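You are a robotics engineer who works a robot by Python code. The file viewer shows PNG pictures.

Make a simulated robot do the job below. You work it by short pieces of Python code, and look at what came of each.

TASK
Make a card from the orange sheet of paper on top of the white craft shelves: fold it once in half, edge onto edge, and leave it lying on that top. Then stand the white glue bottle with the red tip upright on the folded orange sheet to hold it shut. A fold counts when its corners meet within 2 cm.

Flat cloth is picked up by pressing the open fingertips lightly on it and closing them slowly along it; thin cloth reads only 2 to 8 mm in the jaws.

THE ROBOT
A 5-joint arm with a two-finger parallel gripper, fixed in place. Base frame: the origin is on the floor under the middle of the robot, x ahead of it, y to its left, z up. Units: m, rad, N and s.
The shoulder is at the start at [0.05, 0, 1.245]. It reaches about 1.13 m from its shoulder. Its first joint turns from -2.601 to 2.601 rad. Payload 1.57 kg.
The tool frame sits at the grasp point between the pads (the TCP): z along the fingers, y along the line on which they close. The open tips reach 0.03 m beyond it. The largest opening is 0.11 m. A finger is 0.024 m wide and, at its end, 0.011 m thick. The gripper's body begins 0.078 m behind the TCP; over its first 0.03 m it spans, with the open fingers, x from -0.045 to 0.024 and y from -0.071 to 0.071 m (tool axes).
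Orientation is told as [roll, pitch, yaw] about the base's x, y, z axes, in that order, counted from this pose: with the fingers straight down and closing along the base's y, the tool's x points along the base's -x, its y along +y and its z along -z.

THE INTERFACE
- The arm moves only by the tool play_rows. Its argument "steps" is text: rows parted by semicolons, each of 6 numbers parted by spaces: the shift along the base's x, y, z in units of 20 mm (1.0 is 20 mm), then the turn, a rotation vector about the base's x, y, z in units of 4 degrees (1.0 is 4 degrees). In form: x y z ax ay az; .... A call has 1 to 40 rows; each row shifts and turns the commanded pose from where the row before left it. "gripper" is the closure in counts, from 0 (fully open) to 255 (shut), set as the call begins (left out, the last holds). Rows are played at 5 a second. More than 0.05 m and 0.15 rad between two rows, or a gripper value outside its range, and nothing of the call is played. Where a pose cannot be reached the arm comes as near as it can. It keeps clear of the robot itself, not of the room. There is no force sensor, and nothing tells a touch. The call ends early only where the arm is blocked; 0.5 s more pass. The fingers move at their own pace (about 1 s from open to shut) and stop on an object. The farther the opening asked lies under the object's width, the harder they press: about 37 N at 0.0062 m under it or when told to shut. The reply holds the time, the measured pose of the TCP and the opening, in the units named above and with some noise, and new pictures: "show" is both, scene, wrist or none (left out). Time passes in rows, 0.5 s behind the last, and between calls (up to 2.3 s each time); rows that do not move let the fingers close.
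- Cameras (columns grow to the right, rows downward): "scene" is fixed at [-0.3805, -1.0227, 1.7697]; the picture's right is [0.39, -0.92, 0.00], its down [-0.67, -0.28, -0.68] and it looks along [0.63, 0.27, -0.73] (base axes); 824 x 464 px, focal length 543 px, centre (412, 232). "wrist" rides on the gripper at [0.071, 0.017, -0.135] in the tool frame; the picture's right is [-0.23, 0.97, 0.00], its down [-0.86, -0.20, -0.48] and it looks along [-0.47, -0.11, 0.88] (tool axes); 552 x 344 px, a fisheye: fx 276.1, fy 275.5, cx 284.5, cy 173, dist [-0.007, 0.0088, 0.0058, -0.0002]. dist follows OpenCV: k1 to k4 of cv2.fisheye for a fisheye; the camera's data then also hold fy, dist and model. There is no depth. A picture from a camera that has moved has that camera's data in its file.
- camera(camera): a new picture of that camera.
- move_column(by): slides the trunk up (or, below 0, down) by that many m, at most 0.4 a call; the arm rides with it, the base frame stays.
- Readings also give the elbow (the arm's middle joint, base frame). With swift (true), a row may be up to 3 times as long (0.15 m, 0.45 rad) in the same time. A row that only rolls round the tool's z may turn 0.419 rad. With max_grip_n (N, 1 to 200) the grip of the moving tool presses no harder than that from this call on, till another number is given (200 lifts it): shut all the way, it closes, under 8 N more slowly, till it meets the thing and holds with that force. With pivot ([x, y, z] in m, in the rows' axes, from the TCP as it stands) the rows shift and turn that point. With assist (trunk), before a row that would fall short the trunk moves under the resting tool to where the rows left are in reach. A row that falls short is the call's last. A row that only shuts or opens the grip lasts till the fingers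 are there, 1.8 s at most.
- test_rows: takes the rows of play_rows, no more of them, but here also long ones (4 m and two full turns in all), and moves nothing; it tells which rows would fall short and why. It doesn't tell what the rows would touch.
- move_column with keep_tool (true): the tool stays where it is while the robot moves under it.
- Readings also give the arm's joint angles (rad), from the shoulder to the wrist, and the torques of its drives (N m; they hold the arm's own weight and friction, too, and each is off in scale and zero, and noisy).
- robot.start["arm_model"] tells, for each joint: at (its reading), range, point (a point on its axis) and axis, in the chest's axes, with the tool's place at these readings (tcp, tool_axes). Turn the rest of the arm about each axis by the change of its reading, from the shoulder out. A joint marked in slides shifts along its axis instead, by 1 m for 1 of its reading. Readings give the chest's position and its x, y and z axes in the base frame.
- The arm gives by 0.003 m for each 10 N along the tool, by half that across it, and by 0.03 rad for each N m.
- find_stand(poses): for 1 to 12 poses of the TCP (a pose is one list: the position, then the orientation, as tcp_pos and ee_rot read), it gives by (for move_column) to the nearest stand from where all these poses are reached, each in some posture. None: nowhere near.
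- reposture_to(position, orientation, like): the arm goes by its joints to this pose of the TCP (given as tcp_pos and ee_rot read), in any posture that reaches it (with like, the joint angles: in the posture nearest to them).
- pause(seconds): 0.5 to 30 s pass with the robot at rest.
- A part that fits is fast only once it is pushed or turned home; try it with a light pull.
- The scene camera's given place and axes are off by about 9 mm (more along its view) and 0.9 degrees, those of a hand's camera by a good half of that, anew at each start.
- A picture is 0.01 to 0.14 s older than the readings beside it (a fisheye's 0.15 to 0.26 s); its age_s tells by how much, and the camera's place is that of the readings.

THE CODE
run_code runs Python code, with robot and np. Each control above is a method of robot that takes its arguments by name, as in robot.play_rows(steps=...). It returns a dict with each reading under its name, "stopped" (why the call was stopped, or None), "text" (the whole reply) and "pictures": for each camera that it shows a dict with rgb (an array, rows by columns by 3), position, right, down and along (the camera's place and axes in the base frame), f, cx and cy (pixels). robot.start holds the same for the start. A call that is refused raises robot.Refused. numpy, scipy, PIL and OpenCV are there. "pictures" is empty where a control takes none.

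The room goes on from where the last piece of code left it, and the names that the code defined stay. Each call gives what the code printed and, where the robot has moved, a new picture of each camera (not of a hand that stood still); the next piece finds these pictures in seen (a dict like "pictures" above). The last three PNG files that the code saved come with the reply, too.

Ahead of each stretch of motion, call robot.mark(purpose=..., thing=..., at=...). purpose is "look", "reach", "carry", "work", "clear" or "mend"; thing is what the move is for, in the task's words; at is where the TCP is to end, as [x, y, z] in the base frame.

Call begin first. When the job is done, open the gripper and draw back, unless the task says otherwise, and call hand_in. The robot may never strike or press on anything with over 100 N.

Request:
begin()

```text
The code runs in /workdir/runs/start0.
clock: 0.0
tcp_pos: [0.7835, -0.24, 1.0069]
ee_rot: [0.0, -0.001, 0.0]
opening: 0.11
joint angles: [0.319, 0.0, 0.0, 0.251, 0.0, -1.571, -0.319]
joint torques: [0.06, -0.03, -0.01, -0.02, 0.01, 0.0, 0.01]
elbow: [0.6879, -0.2111, 1.2447]
trunk travel left (down, up): [-0.74, 0.23]
chest position: [0.0, -0.0006, 1.2447]
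chest axes: [[1.0, 0.0, 0.0001], [0.0, 1.0, 0.0], [-0.0001, 0.0, 1.0]]
at 0 s; pictures: scene, wrist
```

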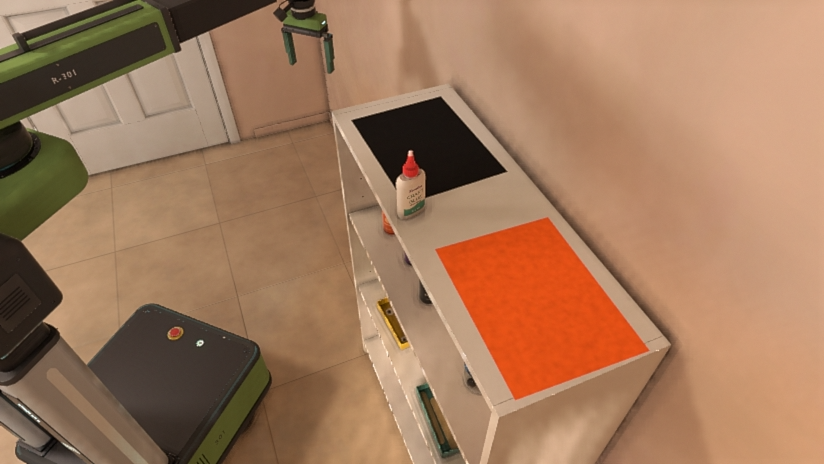

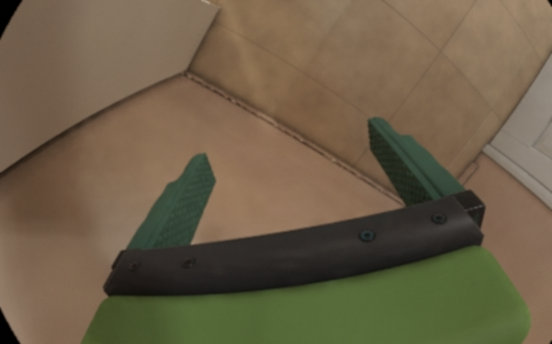

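```python
import pprint
s=robot.start
for k,v in s.items():
    if k!='pictures': print(k, ':', v)
for c,p in s['pictures'].items():
    print(c,{k:v for k,v in p.items() if k!='rgb'})
from PIL import Image
im=Image.fromarray(s['pictures']['scene']['rgb'])
im.crop((300,60,720,464)).resize((1260,1212),Image.LANCZOS).save('a.png')
```

```text
stopped : None
text : clock: 0.0
tcp_pos: [0.7835, -0.24, 1.0069]
ee_rot: [0.0, -0.001, 0.0]
opening: 0.11
joint angles: [0.319, 0.0, 0.0, 0.251, 0.0, -1.571, -0.319]
joint torques: [0.06, -0.03, -0.01, -0.02, 0.01, 0.0, 0.01]
elbow: [0.6879, -0.2111, 1.2447]
trunk travel left (down, up): [-0.74, 0.23]
chest position: [0.0, -0.0006, 1.2447]
chest axes: [[1.0, 0.0, 0.0001], [0.0, 1.0, 0.0], [-0.0001, 0.0, 1.0]]
clock : 0.0
tcp_pos : [0.7835, -0.24, 1.0069]
ee_rot : [0.0, -0.001, 0.0]
opening : 0.11
joint angles : [0.319, 0.0, 0.0, 0.251, 0.0, -1.571, -0.319]
joint torques : [0.06, -0.03, -0.01, -0.02, 0.01, 0.0, 0.01]
elbow : [0.6879, -0.2111, 1.2447]
trunk travel left (down, up) : [-0.74, 0.23]
chest position : [0.0, -0.0006, 1.2447]
chest axes : [[1.0, 0.0, 0.0001], [0.0, 1.0, 0.0], [-0.0001, 0.0, 1.0]]
arm_model : {'at': [0.31887, 0.0, 0.0, 0.25115, 0.0, -1.5708, -0.31887], 'range': [[-2.56563, 2.56563], [0.0, 0.0], [0.0, 0.0], [0.0, 0.38397], [-2.86234, 2.86234], [-2.00713, 2.00713], [-3.00197, 3.00197]], 'point': [[0.0501, 0.0, -0.1099], [0.0501, 0.0, 0.0001], [0.4299, -0.1254, 0.0001], [0.6873, -0.2104, 0.0001], [0.6873, -0.2104, 0.0001], [0.7823, -0.2418, 0.0001], [0.7823, -0.2418, -0.0649]], 'axis': [[-0.0001, 0.0, -1.0], [0.0, 0.0, 0.0], [0.0, 0.0, 0.0], [0.9496, -0.3136, -0.0001], [0.9496, -0.3136, -0.0001], [-0.3136, -0.9496, 0.0001], [-0.0001, 0.0, -1.0]], 'slides': [False, False, False, True, False, False, False], 'tcp':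 [0.7823, -0.2418, -0.2379], 'tool_axes': [[-1.0, 0.0, 0.0001], [0.0, 1.0, 0.0], [-0.0001, 0.0, -1.0]]}
scene {'position': array([-0.3805, -1.0227,  1.7697]), 'right': array([ 0.3892, -0.9212,  0.    ]), 'down': array([-0.6743, -0.2849, -0.6813]), 'along': array([ 0.6276,  0.2651, -0.732 ]), 'f': 543.2, 'cx': 412.0, 'cy': 232.0, 'age_s': 0.027}
wrist {'position': array([ 0.7108, -0.2251,  1.1431]), 'right': array([ 2.266e-01,  9.739e-01, -1.000e-04]), 'down': array([ 0.8562, -0.1992,  0.4767]), 'along': array([ 0.4643, -0.1082, -0.8791]), 'f': 276.1, 'cx': 284.5, 'cy': 173.0, 'fy': 275.5, 'dist': array([-0.007 ,  0.0088,  0.0058, -0.0002]), 'model': 'fisheye', 'age_s': 0.177}
at 0 s; pictures: a.png
```

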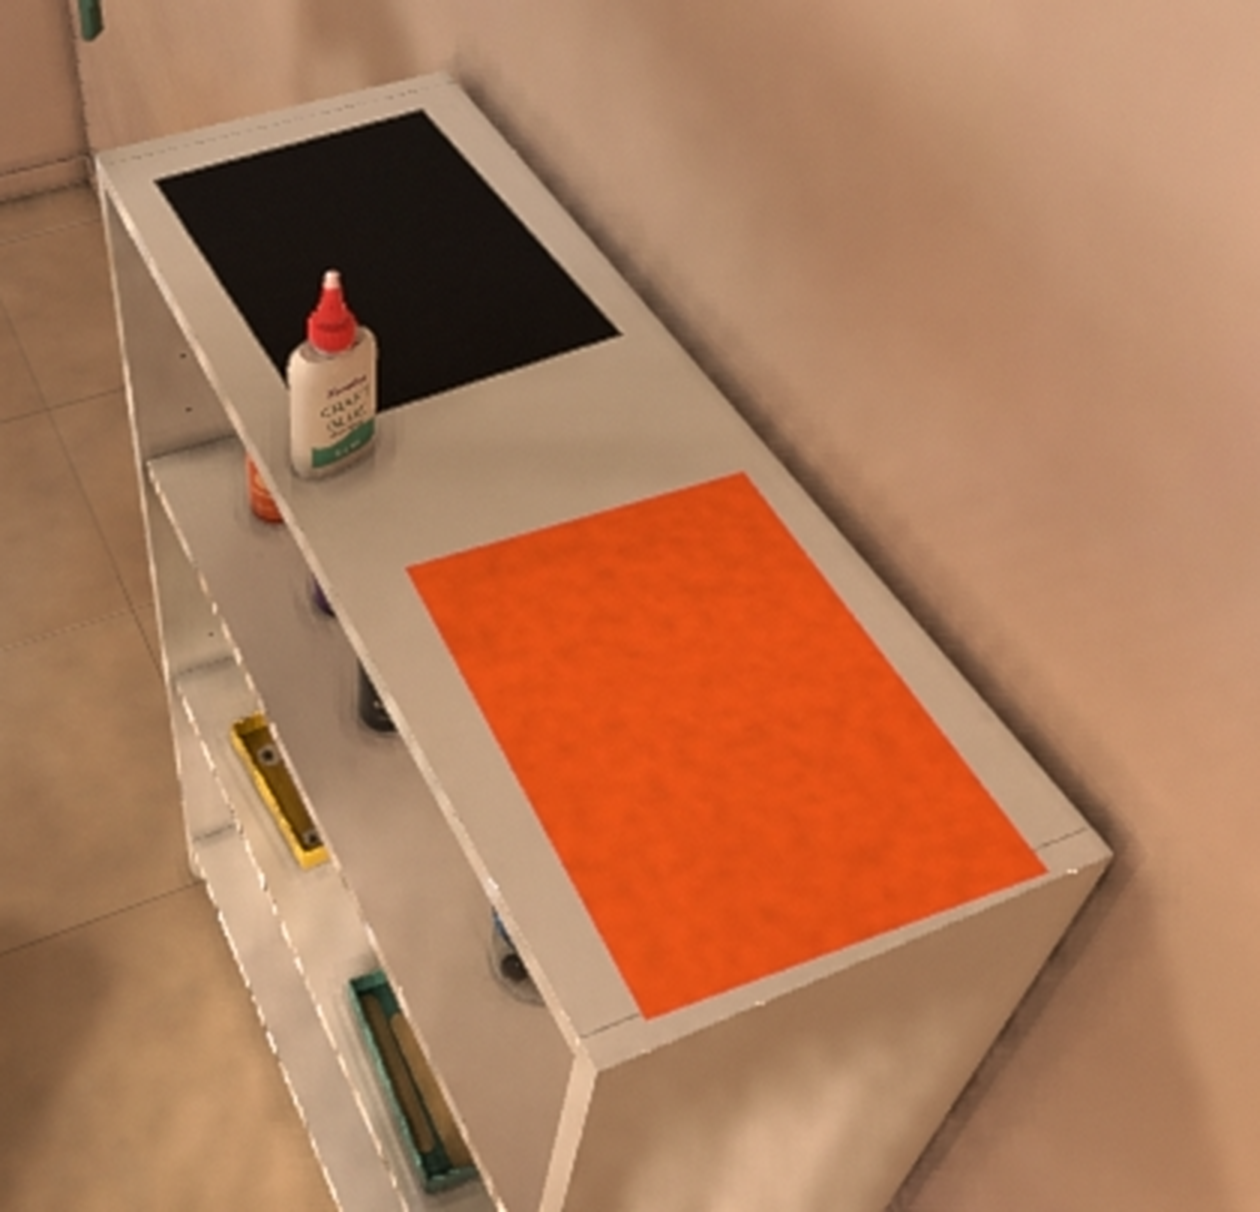

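```python
import cv2
from scipy.spatial.transform import Rotation as Rot
def ray(p,u,v):
    if p.get('model')=='fisheye':
        K=np.array([[p['f'],0,p['cx']],[0,p['fy'],p['cy']],[0,0,1]])
        xy=cv2.fisheye.undistortPoints(np.array([[[u,v]]],float),K,np.array(p['dist'],float))[0,0]
        x,y=xy
    else:
        x=(u-p['cx'])/p['f'];y=(v-p['cy'])/p['f']
    d=np.array(p['right'])*x+np.array(p['down'])*y+np.array(p['along'])
    return np.array(p['position']),d/np.linalg.norm(d)
def onz(p,u,v,z):
    o,d=ray(p,u,v); return o+d*(z-o[2])/d[2]
def proj(p,X):
    X=np.atleast_2d(X)-np.array(p['position'])
    c=np.stack([X@p['right'],X@p['down'],X@p['along']],1)
    if p.get('model')=='fisheye':
        r=np.hypot(c[:,0],c[:,1]);th=np.arctan2(r,c[:,2]);k=p['dist']
        td=th*(1+k[0]*th**2+k[1]*th**4+k[2]*th**6+k[3]*th**8)
        return np.stack([p['cx']+p['f']*td*c[:,0]/r,p['cy']+p['fy']*td*c[:,1]/r],1)
    return np.stack([p['cx']+p['f']*c[:,0]/c[:,2],p['cy']+p['f']*c[:,1]/c[:,2]],1)
S=s['pictures']['scene'];W=s['pictures']['wrist']
def c3(x,y): return (300+(x+.5)/3-.5,60+(y+.5)/3-.5)
org=[c3(407,568),c3(745,472),c3(1049,871),c3(646,1020)]
blk=[c3(154,181),c3(423,110),c3(623,335)]
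top=[c3(97,157),c3(447,72),c3(1113,853),c3(597,1072)]
np.set_printoptions(precision=4,suppress=True)
for z in [0.8,0.85,0.9,0.95,1.0]:
    print(z)
    for nm,P in [('org',org),('blk',blk),('top',top)]:
        Q=np.array([onz(S,*q,z) for q in P])
        print(nm,Q[:,:2].tolist().__repr__()[:0],Q[:,:2].ravel(),np.linalg.norm(Q-np.roll(Q,-1,0),axis=1))
print(onz(W,185,72,0), onz(W,220,8,0))
print(onz(S,*c3(192,875),0))
Image.fromarray(W['rgb']).resize((1104,688),Image.LANCZOS).save('b.png')
```

```text
0.8
org  [ 0.4217 -0.7439  0.6306 -0.9651  0.337  -1.2423  0.1271 -1.0201] [0.3043 0.4037 0.3056 0.4039]
blk  [ 0.8046 -0.3222  1.0288 -0.5263  0.7597 -0.8228] [0.3031 0.4004 0.5025]
top  [ 0.8189 -0.2494  1.1079 -0.5241  0.3685 -1.2809  0.0823 -1.0015] [0.3987 1.0581 0.4    1.0527]
0.85
org  [ 0.3804 -0.7582  0.5785 -0.9681  0.3    -1.231   0.1009 -1.0203] [0.2886 0.3829 0.2899 0.3831]
blk  [ 0.7435 -0.3584  0.9561 -0.5519  0.7009 -0.8331] [0.2875 0.3798 0.4766]
top  [ 0.7571 -0.2893  1.0312 -0.5498  0.3299 -1.2676  0.0584 -1.0026] [0.3782 1.0035 0.3794 0.9985]
0.9
org  [ 0.339  -0.7726  0.5264 -0.9711  0.263  -1.2196  0.0748 -1.0204] [0.2729 0.3621 0.2741 0.3622]
blk  [ 0.6824 -0.3945  0.8835 -0.5774  0.6421 -0.8434] [0.2719 0.3591 0.4507]
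top  [ 0.6952 -0.3292  0.9544 -0.5755  0.2913 -1.2543  0.0345 -1.0037] [0.3576 0.9489 0.3588 0.9442]
0.95
org  [ 0.2976 -0.787   0.4742 -0.9741  0.226  -1.2083  0.0486 -1.0205] [0.2572 0.3413 0.2584 0.3414]
blk  [ 0.6213 -0.4306  0.8108 -0.603   0.5833 -0.8537] [0.2562 0.3385 0.4248]
top  [ 0.6334 -0.369   0.8777 -0.6012  0.2526 -1.241   0.0107 -1.0048] [0.337  0.8944 0.3381 0.8899]
1.0
org  [ 0.2563 -0.8014  0.4221 -0.977   0.1891 -1.197   0.0224 -1.0207] [0.2416 0.3205 0.2426 0.3206]
blk  [ 0.5602 -0.4667  0.7381 -0.6286  0.5245 -0.864 ] [0.2406 0.3178 0.3989]
top  [ 0.5715 -0.4089  0.8009 -0.6269  0.214  -1.2276 -0.0132 -1.0059] [0.3165 0.8398 0.3175 0.8356]
[ 0.7419 -0.6668  0.    ] [ 0.5263 -0.4462  0.    ]
[ 0.5124 -0.4517 -0.    ]
at 0 s; pictures: b.png
```

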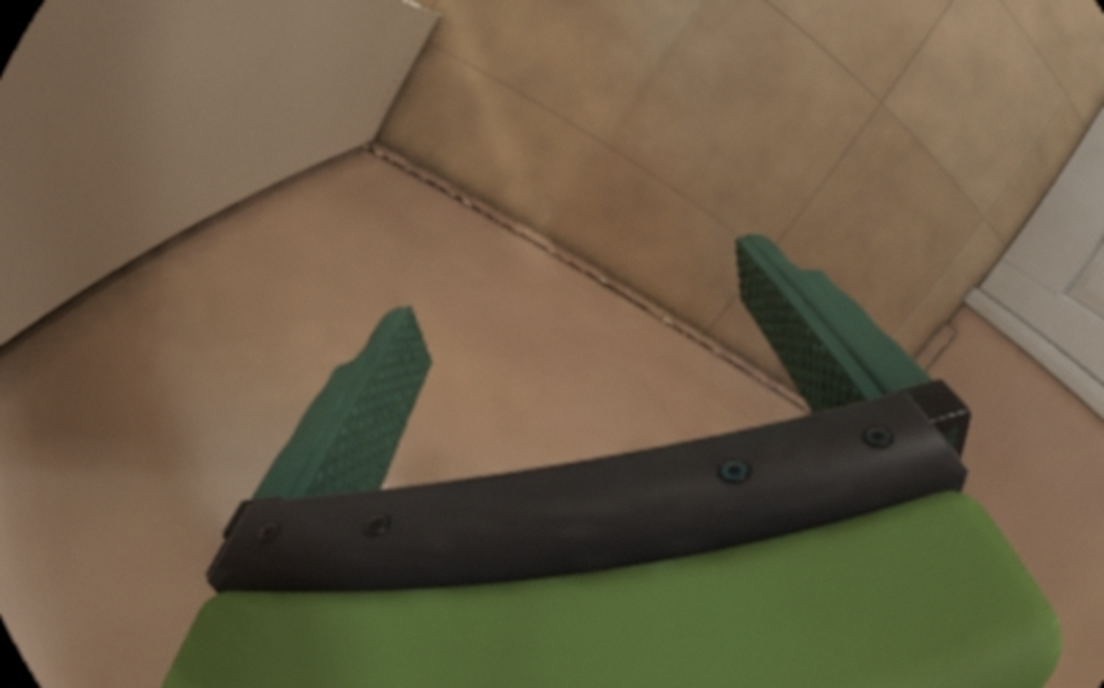

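```python
ZT=1.04
for nm,P in [('org',org),('blk',blk),('top',top)]:
    Q=np.array([onz(S,*q,ZT) for q in P])
    print(nm,Q[:,:2].ravel(),np.linalg.norm(Q-np.roll(Q,-1,0),axis=1))
T=np.array([onz(S,*q,ZT) for q in top])
U=(T[3]-T[0]+T[2]-T[1]);U/=np.linalg.norm(U);V=np.array([-U[1],U[0],0]);print(U,V)
O=T[0].copy();O[2]=0
def uv(X): X=np.atleast_2d(X)-O; return np.stack([X@U,X@V,X[:,2]],1)
def xyz(u,v,z): return O+U*u+V*v+np.array([0,0,z])
print(uv(T));print(uv([onz(S,*q,ZT) for q in org]));print(uv([onz(S,*q,ZT) for q in blk]));print(uv([0.05,0,0]))
print('bottle',uv([onz(S,*c3(*q),ZT) for q in [(293,465),(305,478),(340,474),(375,452)]]))
for st in ["0 0 1 0 0 0","0 0 2 0 0 0","0 0 4 0 0 0","0 0 10 0 0 0","0 0 1 0 0 0;"*9+"0 0 1 0 0 0"]:
    r=robot.test_rows(steps=st);print(st[:30],'->',r['text'])
```

```text
org [ 0.2232 -0.8129  0.3804 -0.9794  0.1595 -1.1879  0.0015 -1.0208] [0.229  0.3038 0.23   0.3039]
blk [ 0.5113 -0.4956  0.68   -0.6491  0.4775 -0.8722] [0.2281 0.3013 0.3782]
top [ 0.5221 -0.4408  0.7395 -0.6475  0.1831 -1.217  -0.0323 -1.0067] [0.3    0.7962 0.301  0.7922]
[-0.6993 -0.7148  0.    ] [ 0.7148 -0.6993  0.    ]
[[ 0.      0.      1.04  ]
 [-0.0043  0.3     1.04  ]
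 [ 0.7919  0.3005  1.04  ]
 [ 0.7922 -0.0005  1.04  ]]
[[0.475  0.0465 1.04  ]
 [0.4841 0.2754 1.04  ]
 [0.7876 0.2633 1.04  ]
 [0.7786 0.0335 1.04  ]]
[[0.0467 0.0306 1.04  ]
 [0.0385 0.2586 1.04  ]
 [0.3396 0.2698 1.04  ]]
[[ 0.015  -0.6457  0.    ]]
bottle [[0.3687 0.0159 1.04  ]
 [0.3822 0.0186 1.04  ]
 [0.3875 0.0401 1.04  ]
 [0.378  0.0682 1.04  ]]
0 0 1 0 0 0 -> would fall short: row 1 (row 1: the arm can't take that pose from this posture; short by 0.02 m and 0.0 rad; no clear posture reaches the last pose from here; with assist the robot looks for a place from which the rows are in reach)
0 0 2 0 0 0 -> would fall short: row 1 (row 1: the arm can't take that pose from this posture; short by 0.041 m and 0.0 rad; no clear posture reaches the last pose from here; with assist the robot looks for a place from which the rows are in reach)
0 0 4 0 0 0 -> would fall short: row 1 (row 1: the arm can't take that pose from this posture; short by 0.081 m and 0.0 rad; no clear posture reaches the last pose from here; with assist the robot looks for a place from which the rows are in reach)
0 0 10 0 0 0 -> would fall short: row 1 (row 1: the arm can't take that pose from this posture; short by 0.201 m and 0.0 rad; the last pose is in reach with the trunk moved by 0.2 m; with assist the robot looks for a place from which the rows are in reach)
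0 0 1 0 0 0;0 0 1 0 0 0;0 0 1  -> would fall short: row 1, 2, 3, 4, 5, 6, 7, 8, 9, 10 (row 1: the arm can't take that pose from this posture; short by 0.02 m and 0.0 rad; the last pose is in reach with the trunk moved by 0.2 m; with assist the robot looks for a place from which the rows are in reach)
at 0 s; pictures: scene, wrist
```

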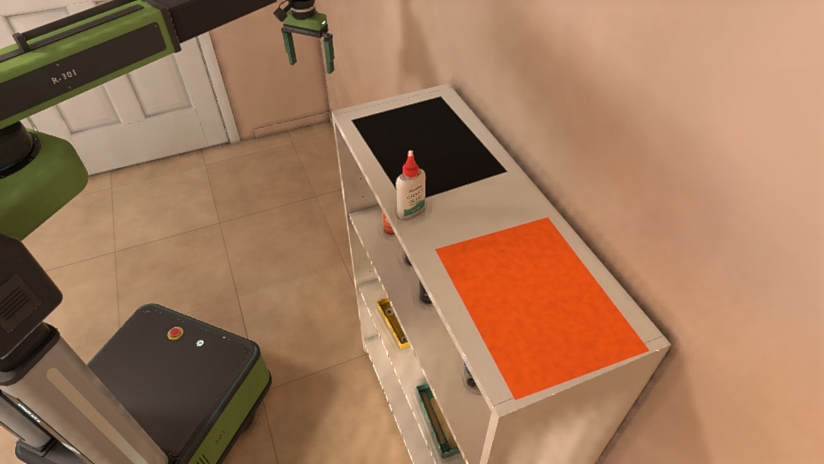

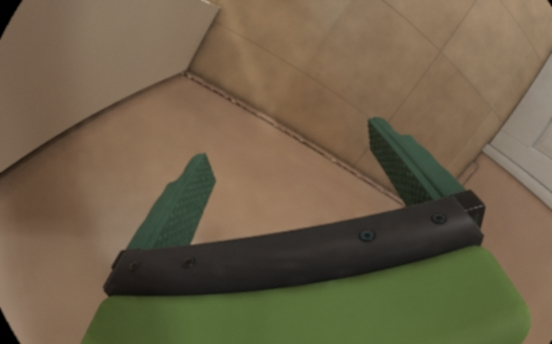

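```python
R0=np.diag([-1.,1,-1]); LT=0.238; SH=np.array([0.0501,-0.0003])
def Rz(a): return Rot.from_euler('z',a).as_matrix()
def ik(p,R):
    w=p-LT*R[:,2]; dx=w[:2]-SH
    q1=-np.arctan2(dx[1],dx[0]); q4=np.hypot(*dx)-0.52
    M=Rz(q1)@R@R0.T
    a,b,c=Rot.from_matrix(M).as_euler('XYZ')
    return np.array([q1,q4,a,-b-np.pi/2,-c,w[2]])
def ori(lean,phi,side=1,yaw=0):
    # lean: fingers point to +v; phi: then tipped about v so they point to +u; side=+1 camera on the wall side
    Uy=Rz(np.radians(yaw))@U;Vy=Rz(np.radians(yaw))@V
    x=side*Vy; z=np.array([0,0,-1.]); y=np.cross(z,x)
    B=np.stack([x,y,z],1)
    Rl=Rot.from_rotvec(Uy*np.radians(lean)).as_matrix()
    Rp=Rot.from_rotvec(-Vy*np.radians(phi)).as_matrix()
    return Rp@Rl@B
print(np.cross(U,V), ori(13,0)[:,2]@V, ori(0,30)[:,2]@U)
for side in (1,-1):
    for (u,v,z,l,ph) in [(0.3,.16,1.15,0,0),(0.515,.16,1.07,14,0),(0.515,.16,1.07,18,0),(0.52,.16,1.3,14,55),(0.65,.16,1.3,14,55),(0.68,.16,1.2,14,55),(0.53,.16,1.07,14,30),(0.53,.16,1.07,14,0),(0.37,.045,1.12,25,0),(0.57,.16,1.12,25,0)]:
        print(side,(u,v,z,l,ph),ik(xyz(u,v,z),ori(l,ph,side,-2.4)))
im=Image.fromarray(S['rgb'])
im.crop((220,0,380,100)).resize((1280,800),Image.LANCZOS).save('a.png')
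im.crop((370,135,460,235)).resize((900,1000),Image.LANCZOS).save('b.png')
```

```text
[0. 0. 1.] 0.22495105434386503 0.5
1 (0.3, 0.16, 1.15, 0, 0) [ 1.1144  0.3343 -0.     -1.5708  2.8435  1.388 ]
1 (0.515, 0.16, 1.07, 14, 0) [ 1.3613  0.3782  0.1286 -1.3624  2.5831  1.3009]
1 (0.515, 0.16, 1.07, 18, 0) [ 1.3707  0.3646  0.1694 -1.3049  2.5645  1.2964]
1 (0.52, 0.16, 1.3, 14, 55) [ 1.1675  0.2982 -0.8725 -1.0465  2.9116  1.4325]
1 (0.65, 0.16, 1.3, 14, 55) [ 1.305   0.3563 -0.8131 -0.9438  2.8026  1.4325]
1 (0.68, 0.16, 1.2, 14, 55) [ 1.334   0.3718 -0.7982 -0.9228  2.7776  1.3325]
1 (0.53, 0.16, 1.07, 14, 30) [ 1.2598  0.331  -0.3787 -1.13    2.7181  1.27  ]
1 (0.53, 0.16, 1.07, 14, 0) [ 1.3751  0.3866  0.1314 -1.3642  2.5691  1.3009]
1 (0.37, 0.045, 1.12, 25, 0) [ 1.3107  0.1663  0.2177 -1.1896  2.605   1.3357]
1 (0.57, 0.16, 1.12, 25, 0) [ 1.4375  0.3745  0.265  -1.22    2.4731  1.3357]
-1 (0.3, 0.16, 1.15, 0, 0) [ 1.1144  0.3343 -0.     -1.5708 -0.298   1.388 ]
-1 (0.515, 0.16, 1.07, 14, 0) [ 1.3613  0.3782  0.1286 -1.3624 -0.5585  1.3009]
-1 (0.515, 0.16, 1.07, 18, 0) [ 1.3707  0.3646  0.1694 -1.3049 -0.5771  1.2964]
-1 (0.52, 0.16, 1.3, 14, 55) [ 1.1675  0.2982 -0.8725 -1.0465 -0.23    1.4325]
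-1 (0.65, 0.16, 1.3, 14, 55) [ 1.305   0.3563 -0.8131 -0.9438 -0.339   1.4325]
-1 (0.68, 0.16, 1.2, 14, 55) [ 1.334   0.3718 -0.7982 -0.9228 -0.364   1.3325]
-1 (0.53, 0.16, 1.07, 14, 30) [ 1.2598  0.331  -0.3787 -1.13   -0.4235  1.27  ]
-1 (0.53, 0.16, 1.07, 14, 0) [ 1.3751  0.3866  0.1314 -1.3642 -0.5725  1.3009]
-1 (0.37, 0.045, 1.12, 25, 0) [ 1.3107  0.1663  0.2177 -1.1896 -0.5366  1.3357]
-1 (0.57, 0.16, 1.12, 25, 0) [ 1.4375  0.3745  0.265  -1.22   -0.6685  1.3357]
at 0 s; pictures: a.png, b.png
```

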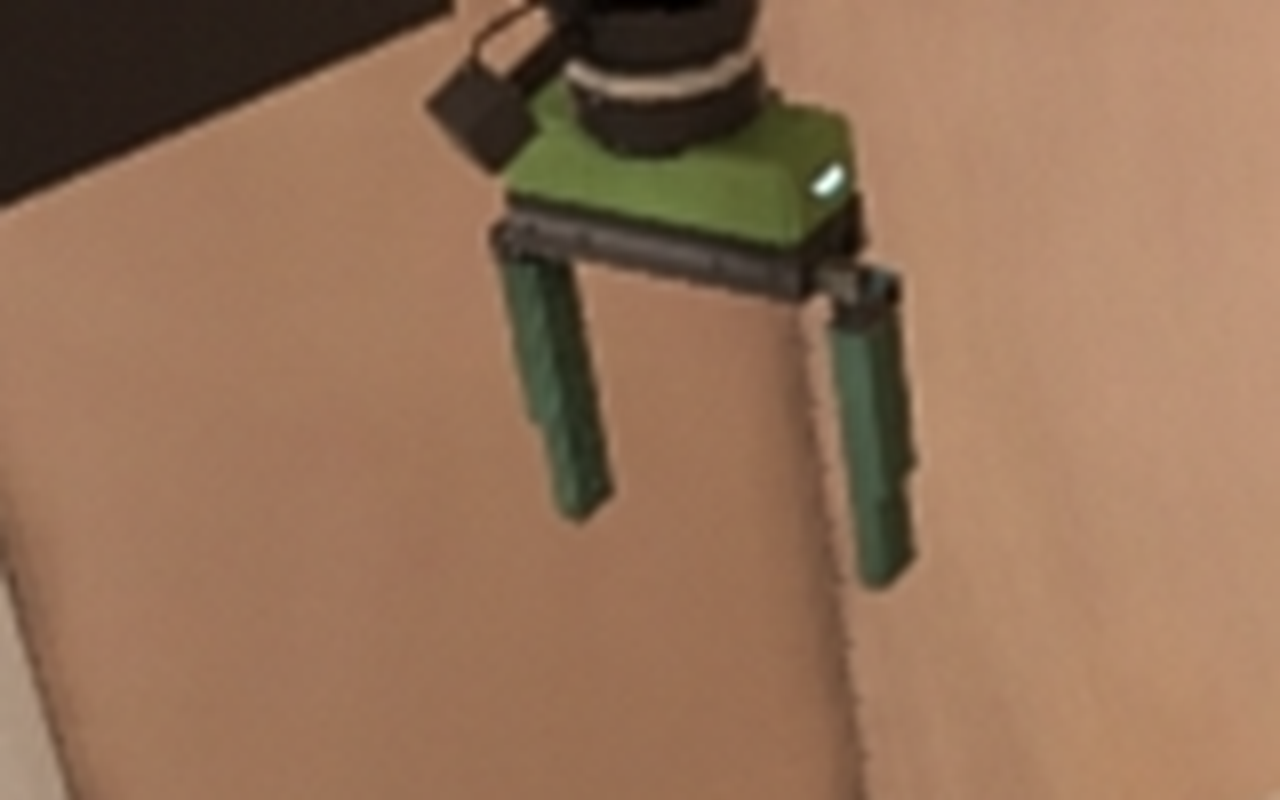

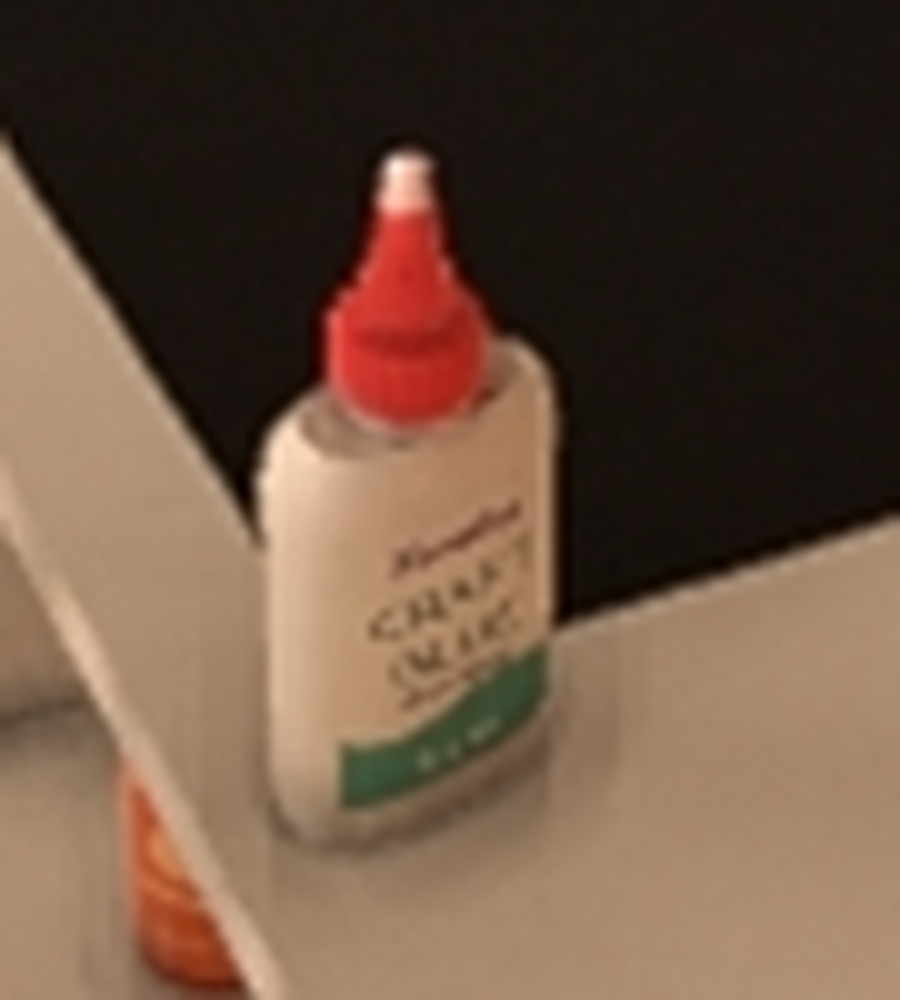

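```python
class St: pass
st=St(); st.p=np.array([0.7823,-0.2422,1.0068]); st.R=R0.copy(); st.ch=1.2447
LOG=[]; PICS=[]
def note(r,tag=''):
    LOG.append((tag,r))
    Rm=Rot.from_euler('xyz',r['ee_rot']).as_matrix()@R0
    print(tag,'t',r['clock'],'stop',r['stopped'],'uvz',uv(np.array(r['tcp_pos']))[0],'cmd',uv(st.p)[0],'dR',np.degrees(Rot.from_matrix(Rm@st.R.T).as_rotvec()).round(2),'op',r['opening'],'ch',r['chest position'][2]);print('   q',r['joint angles'],'tq',r['joint torques'])
    for c,p in r.get('pictures',{}).items(): PICS.append((tag,c,p,r))
    return r
def rows(poses):
    p,R=st.p,st.R;out=[]
    for pn,Rn in poses:
        d=(pn-p)/0.02;a=np.degrees(Rot.from_matrix(Rn@R.T).as_rotvec())/4
        out.append(' '.join('%.4f'%x for x in [*d,*a]));p,R=pn,Rn
    return ';'.join(out)
def check(poses):
    Q=np.array([ik(*x) for x in poses]);print('q min',Q.min(0),'max',Q.max(0))
    print(robot.test_rows(steps=rows(poses))['text'])
def play(poses,tag='',**k):
    r=robot.play_rows(steps=rows(poses),**k); st.p,st.R=poses[-1]; return note(r,tag)
def col(by,tag='col'):
    r=robot.move_column(by=float(by)); st.p=st.p+np.array([0,0,by]); st.ch+=by; return note(r,tag)
def shot(c,tag=''):
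    r=robot.camera(camera=c); p=r['pictures'][c]; PICS.append((tag,c,p,r)); return p
def ease(n):
    t=np.arange(1,n+1)/n; return (1-np.cos(np.pi*t))/2
def pose(u,v,R,ch=None):
    ch=st.ch if ch is None else ch
    return (xyz(u,v,ch+LT*R[2,2]),R)
def slerp(Ra,Rb,t): return Rot.from_rotvec(Rot.from_matrix(Rb@Ra.T).as_rotvec()*t).as_matrix()@Ra
def line(u,v,R,n):
    u0,v0,_=uv(st.p)[0]
    return [pose(u0+(u-u0)*t,v0+(v-v0)*t,slerp(st.R,R,t)) for t in ease(n)]
# bottle height
o,d=ray(S,410.1,149.7); b=xyz(0.372,0.043,0); t=((b-o)[:2]@d[:2])/(d[:2]@d[:2]); print('tip',uv(o+d*t))
YAW=-2.4
pinch=xyz(0.515,0.16,1.07)
robot.mark(purpose='reach',thing='orange sheet of paper',at=pinch.tolist())
col(0.15)
P=line(0.27,0.135,ori(0,0,-1,YAW),22)
check(P)
```

```text
tip [[0.3713 0.0413 1.1892]]
col t 2.2 stop None uvz [-0.3238  0.0469  1.1566] cmd [-0.324   0.0471  1.1568] dR [ 0.   -0.06  0.  ] op 0.11 ch 1.3958
   q [0.319, 0.0, 0.0, 0.251, 0.0, -1.571, -0.319] tq [0.16, -0.03, 0.0, 0.26, 0.01, -0.02, 0.0]
q min [ 0.3229  0.215  -0.     -1.5708 -0.3187  1.3947] max [ 1.0901  0.301  -0.     -1.5708 -0.2737  1.3947]
every row is in reach
at 2 s; pictures: scene, wrist
```

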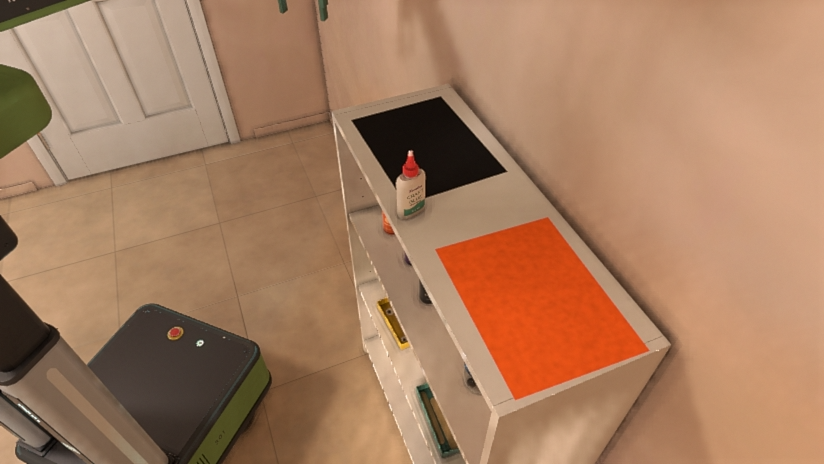

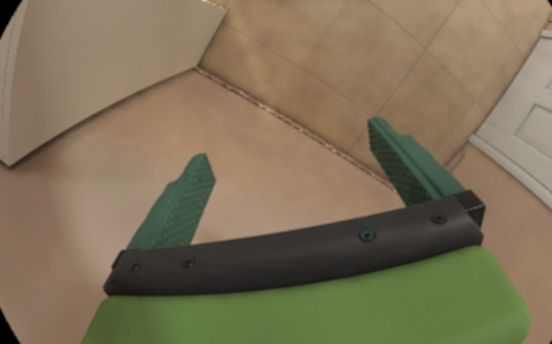

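```python
def tri(obs):
    A=np.zeros((3,3));b=np.zeros(3);L=[]
    for p,u,v in obs:
        o,d=ray(p,u,v);M=np.eye(3)-np.outer(d,d);A+=M;b+=M@o;L.append((o,M))
    X=np.linalg.solve(A,b);return X,[float(np.linalg.norm(M@(X-o))) for o,M in L]
W1=seen['wrist']
X,e=tri([(W1,10,166),(S,*top[1])]);print(uv(X),e)
if abs(X[2]-1.04)<0.03:
    r=play(P,'in1',gripper=116)
```

```text
[[0.0034 0.2979 1.0479]] [0.003050499517339508, 0.003050499517339654]
in1 t 6.9 stop None uvz [0.2708 0.1346 1.1574] cmd [0.27   0.135  1.1567] dR [0.12 0.04 0.19] op 0.0601 ch 1.3957
   q [1.091, 0.0, 0.0, 0.302, 0.002, -1.574, -0.278] tq [0.4, -0.03, 0.06, 0.31, -0.07, 0.06, -0.03]
at 7 s; pictures: scene, wrist
```

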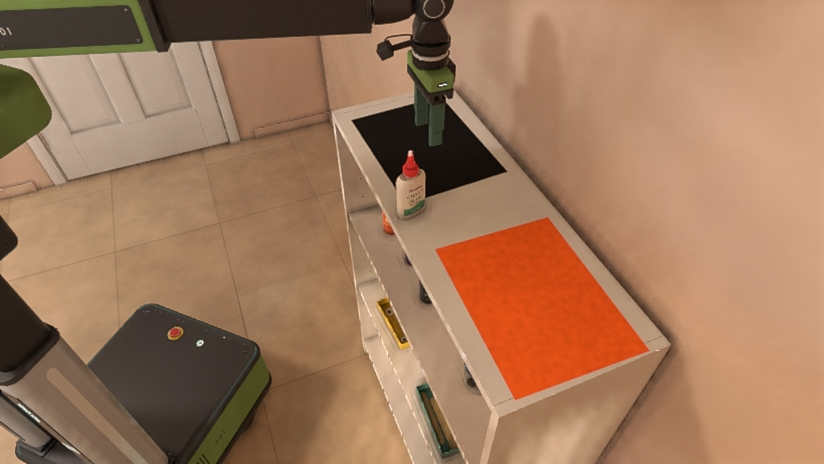

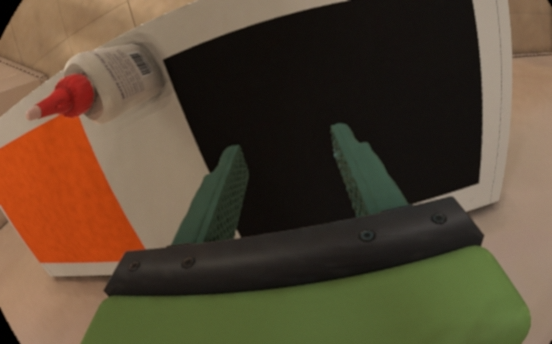

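```python
W2=seen['wrist'];S2=seen['scene']
def zoom(p,box,k,fn):
    Image.fromarray(p['rgb']).crop(box).resize(((box[2]-box[0])*k,(box[3]-box[1])*k),Image.BICUBIC).save(fn)
zoom(W2,(0,0,552,344),3,'a.png')
for nm,w,sx in [('B',(145,249),org[1]),('C',(39.5,262),org[2]),('blk2',(479,182.5),blk[1]),('top1',(499,202),top[1]),('top2',(49,276),top[2]),('tip',(27,117),(410.1,149.7))]:
    X,e=tri([(W2,*w),(S,*sx)]);print(nm,uv(X),np.round(e,4),uv(onz(W2,*w,1.04)))
print(uv(onz(W2,163,60,1.04)))
```

```text
B [[0.4975 0.2585 1.0536]] [0.0059 0.0059] [[0.5081 0.2616 1.04  ]]
C [[0.7919 0.2546 1.0514]] [0.0007 0.0007] [[0.8165 0.2627 1.04  ]]
blk2 [[0.077  0.2424 1.0719]] [0.0047 0.0047] [[0.048 0.275 1.04 ]]
top1 [[0.0465 0.2755 1.0797]] [0.0043 0.0043] [[0.0029 0.3218 1.04  ]]
top2 [[0.7965 0.2905 1.0532]] [0.0002 0.0002] [[0.8263 0.3028 1.04  ]]
tip [[0.3785 0.0441 1.1953]] [0.0054 0.0054] [[0.5897 0.0259 1.04  ]]
[[0.365  0.0474 1.04  ]]
at 7 s; pictures: a.png
```

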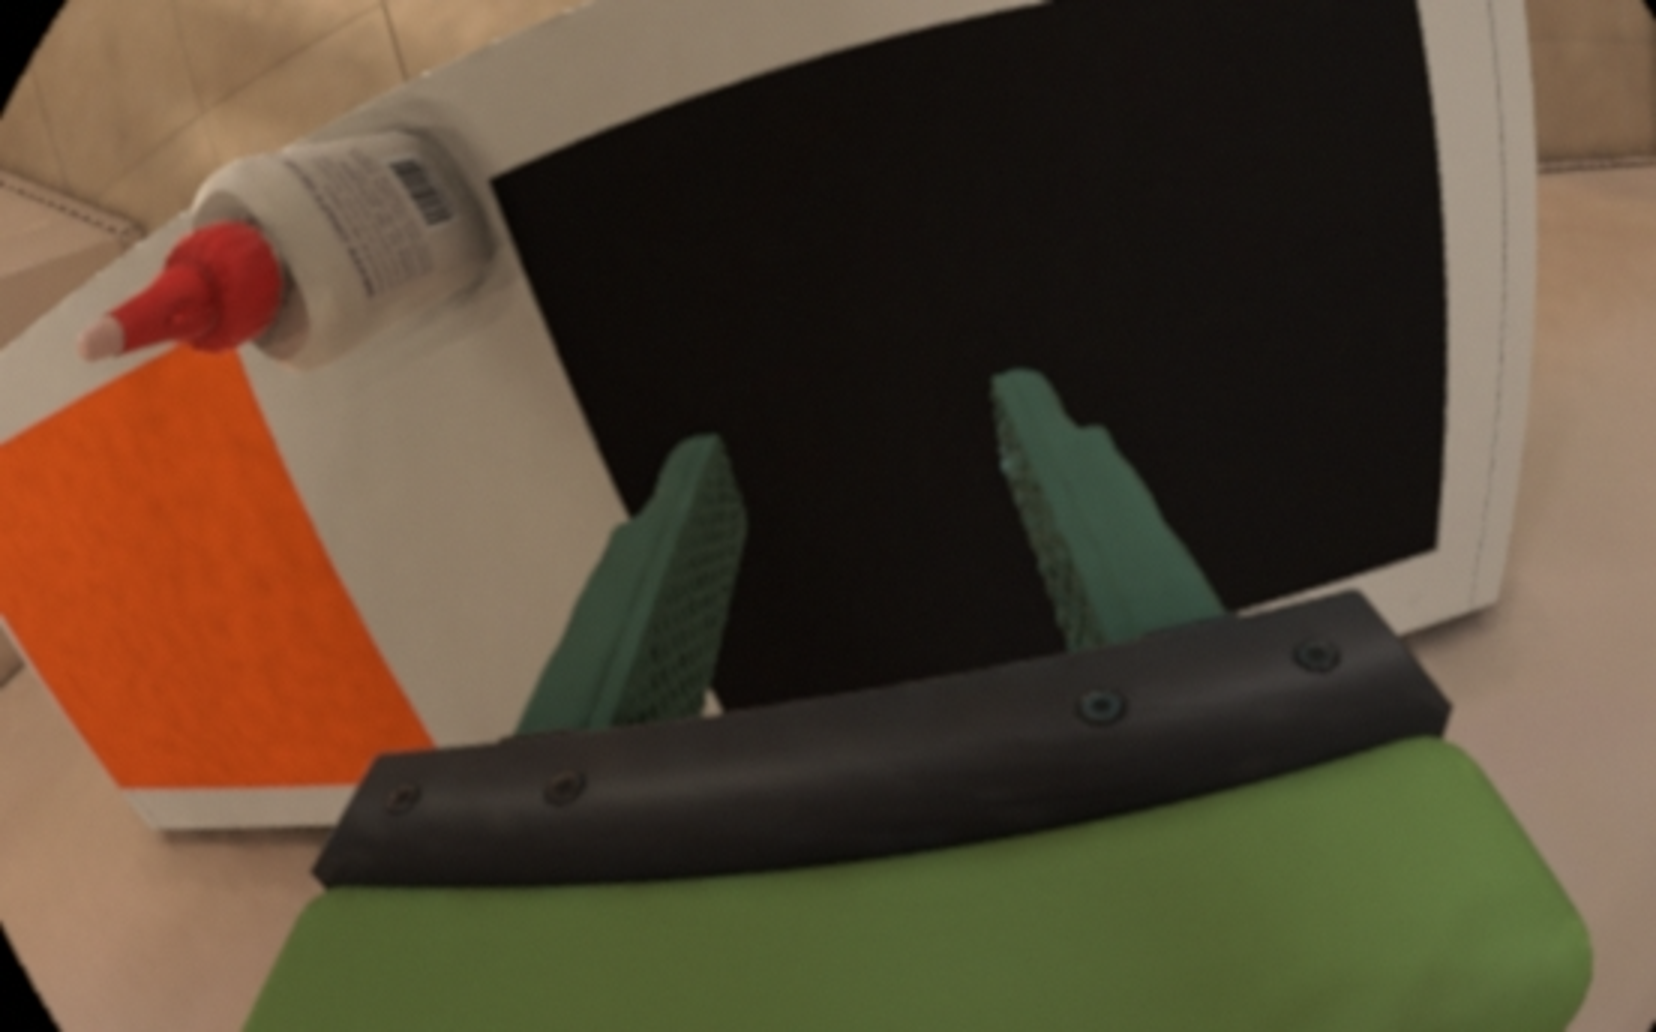

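```python
P=line(0.525,0.155,ori(16,0,-1,YAW),10)
check(P)
r=play(P,'hover')
```

```text
q min [ 1.0976  0.3018  0.0019 -1.5642 -0.5801  1.3947] max [ 1.3784  0.3728  0.1517 -1.3354 -0.2813  1.3947]
every row is in reach
hover t 8.4 stop None uvz [0.3885 0.1445 1.1592] cmd [0.525  0.155  1.1659] dR [6.6  5.97 0.05] op 0.0601 ch 1.3955
   q [1.23, 0.0, 0.0, 0.326, 0.054, -1.459, -0.417] tq [0.41, -0.01, 0.0, -0.06, -0.01, 0.2, -0.01]
at 8 s; pictures: scene, wrist
```

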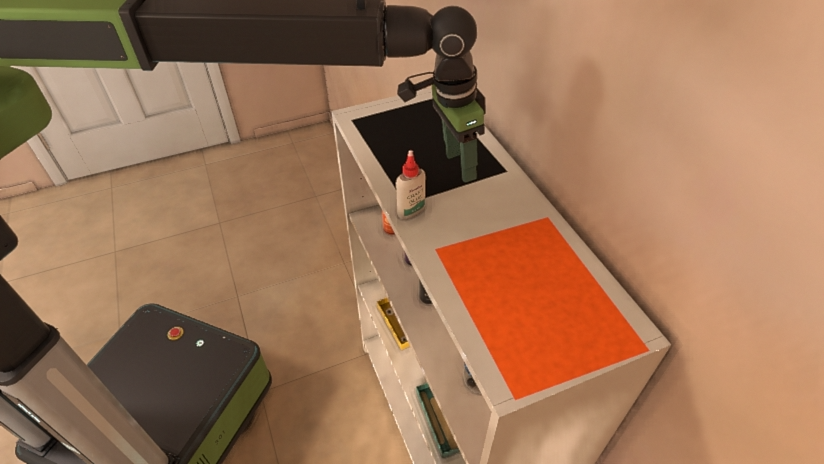

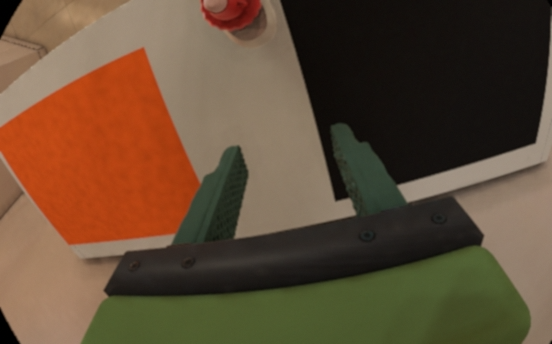

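```python
print(r['text'])
W3=seen['wrist'];S3=seen['scene']
for p_,R_ in P: print(uv(p_)[0],ik(p_,R_))
print(rows.__name__)
```

```text
clock: 8.4
tcp_pos: [0.3537, -0.8196, 1.1592]
ee_rot: [0.003, -0.124, -0.816]
opening: 0.0601
joint angles: [1.23, 0.0, 0.0, 0.326, 0.054, -1.459, -0.417]
joint torques: [0.41, -0.01, 0.0, -0.06, -0.01, 0.2, -0.01]
elbow: [0.2991, -0.7027, 1.3945]
out of reach, approached as far as the arm can: row 5 (row 5: the arm can't take that pose from this posture; short by 0.01 m and 0.017 rad)
joints allow a turn about the tool's z of: [3.316, -2.443]
trunk travel left (down, up): [-0.89, 0.08]
chest position: [-0.0001, -0.0006, 1.3955]
chest axes: [[1.0, 0.0, 0.0001], [0.0, 1.0, 0.0], [-0.0001, 0.0, 1.0]]
[0.2762 0.1355 1.1567] [ 1.0976  0.3018  0.0019 -1.5642 -0.2813  1.3947]
[0.2944 0.1369 1.1568] [ 1.1195  0.3046  0.008  -1.5453 -0.3033  1.3947]
[0.3226 0.1391 1.1571] [ 1.1532  0.3097  0.019  -1.5165 -0.3374  1.3947]
[0.3581 0.1419 1.1578] [ 1.1951  0.3174  0.0358 -1.4812 -0.3804  1.3947]
[0.3975 0.145  1.159 ] [ 1.2405  0.3277  0.0578 -1.4436 -0.4279  1.3947]
[0.4369 0.1481 1.1607] [ 1.2847  0.3398  0.0832 -1.4079 -0.4752  1.3947]
[0.4724 0.1509 1.1625] [ 1.3234  0.3522  0.109  -1.3774 -0.5177  1.3947]
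[0.5006 0.1531 1.1643] [ 1.3533  0.3629  0.1313 -1.3544 -0.5512  1.3947]
[0.5188 0.1545 1.1655] [ 1.372   0.3702  0.1463 -1.3402 -0.5727  1.3947]
[0.525  0.155  1.1659] [ 1.3784  0.3728  0.1517 -1.3354 -0.5801  1.3947]
rows
at 8 s; pictures: none, as the robot has not moved
```

```python
from scipy.optimize import least_squares
from scipy.ndimage import map_coordinates, gaussian_filter
def lin(rgb): return (rgb/255.)**2.2
def edges(p,kind):
    a=p['rgb'].astype(float);R,G,B=a[...,0],a[...,1],a[...,2]
    if kind=='org':
        sig=B; m=(R>130)&(B<0.25*R)&(G>0.25*R)&(G<0.5*R)
    else:
        sig=R; m=(R<40)&(G<35)&(B<35)
    m=cv2.morphologyEx(m.astype(np.uint8),cv2.MORPH_OPEN,np.ones((3,3)))
    cs,_=cv2.findContours(m,cv2.RETR_EXTERNAL,cv2.CHAIN_APPROX_NONE)
    out=[];g=gaussian_filter(sig,1.5);gy,gx=np.gradient(g)
    for c in cs:
        if len(c)<60: continue
        for x,y in c[::3,0]:
            if min(x,y)<7 or x>a.shape[1]-8 or y>a.shape[0]-8: continue
            n=np.array([gx[y,x],gy[y,x]]);nn=np.linalg.norm(n)
            if nn<3: continue
            n/=nn;ts=np.linspace(-4,5,37)
            pr=np.stack([map_coordinates(a[...,k],[y+n[1]*ts,x+n[0]*ts],order=1) for k in range(3)],1)
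            o=pr[-3:].mean(0)
            if not(o[0]>110 and 0.78<o[1]/o[0]<0.95 and o[2]/o[0]>0.6): continue
            pp=pr[:,2] if kind=='org' else pr[:,0]
            mid=(pp[:3].mean()+pp[-3:].mean())/2;i=np.argmax(pp>mid)
            if i==0: continue
            t=ts[i-1]+(mid-pp[i-1])/(pp[i]-pp[i-1])*(ts[1]-ts[0]);out.append([x+n[0]*t,y+n[1]*t])
    return np.array(out).reshape(-1,2)
def camdirs(p,px):
    px=np.asarray(px,float).reshape(-1,2)
    if p.get('model')=='fisheye':
        x=(px[:,0]-p['cx'])/p['f'];y=(px[:,1]-p['cy'])/p['fy'];td=np.hypot(x,y);th=td.copy();k=p['dist']
        for _ in range(8): th=td/(1+k[0]*th**2+k[1]*th**4+k[2]*th**6+k[3]*th**8)
        return np.stack([np.sin(th)*x/td,np.sin(th)*y/td,np.cos(th)],1)
    d=np.stack([(px[:,0]-p['cx'])/p['f'],(px[:,1]-p['cy'])/p['f'],np.ones(len(px))],1);return d/np.linalg.norm(d,axis=1)[:,None]
def fix(p,e):
    Rc=np.stack([p['right'],p['down'],p['along']],1);q=dict(p)
    q['position']=np.array(p['position'])+Rc@e[:3];Rn=Rc@Rot.from_rotvec(e[3:6]).as_matrix()
    q['right'],q['down'],q['along']=Rn.T;return q
def plane(p,px,z):
    d=camdirs(p,px)@np.stack([p['right'],p['down'],p['along']]);t=(z-p['position'][2])/d[:,2]
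    return p['position']+d*t[:,None],t
def rectres(X,rc):
    q=uv(X)[:,:2]-rc[:2];c,s_=np.cos(rc[2]),np.sin(rc[2]);a=q[:,0]*c+q[:,1]*s_;b=-q[:,0]*s_+q[:,1]*c
    return np.maximum(np.abs(a)-rc[3]/2,np.abs(b)-rc[4]/2)
views=[('s',S),('w',W2),('w',W3)]
ims=[]
for k,p in views:
    im=cv2.resize(p['rgb'],None,fx=2,fy=2)
    for kind in('org','blk'):
        for x,y in edges(p,kind): cv2.circle(im,(int(2*x+1),int(2*y+1)),2,(0,255,255),-1)
    ims.append(im)
Image.fromarray(ims[0]).save('a.png');Image.fromarray(np.vstack(ims[1:])).save('b.png')
print(robot.camera(camera='wrist')['text'])
```

```text
taken
at 8 s; pictures: a.png, b.png
```

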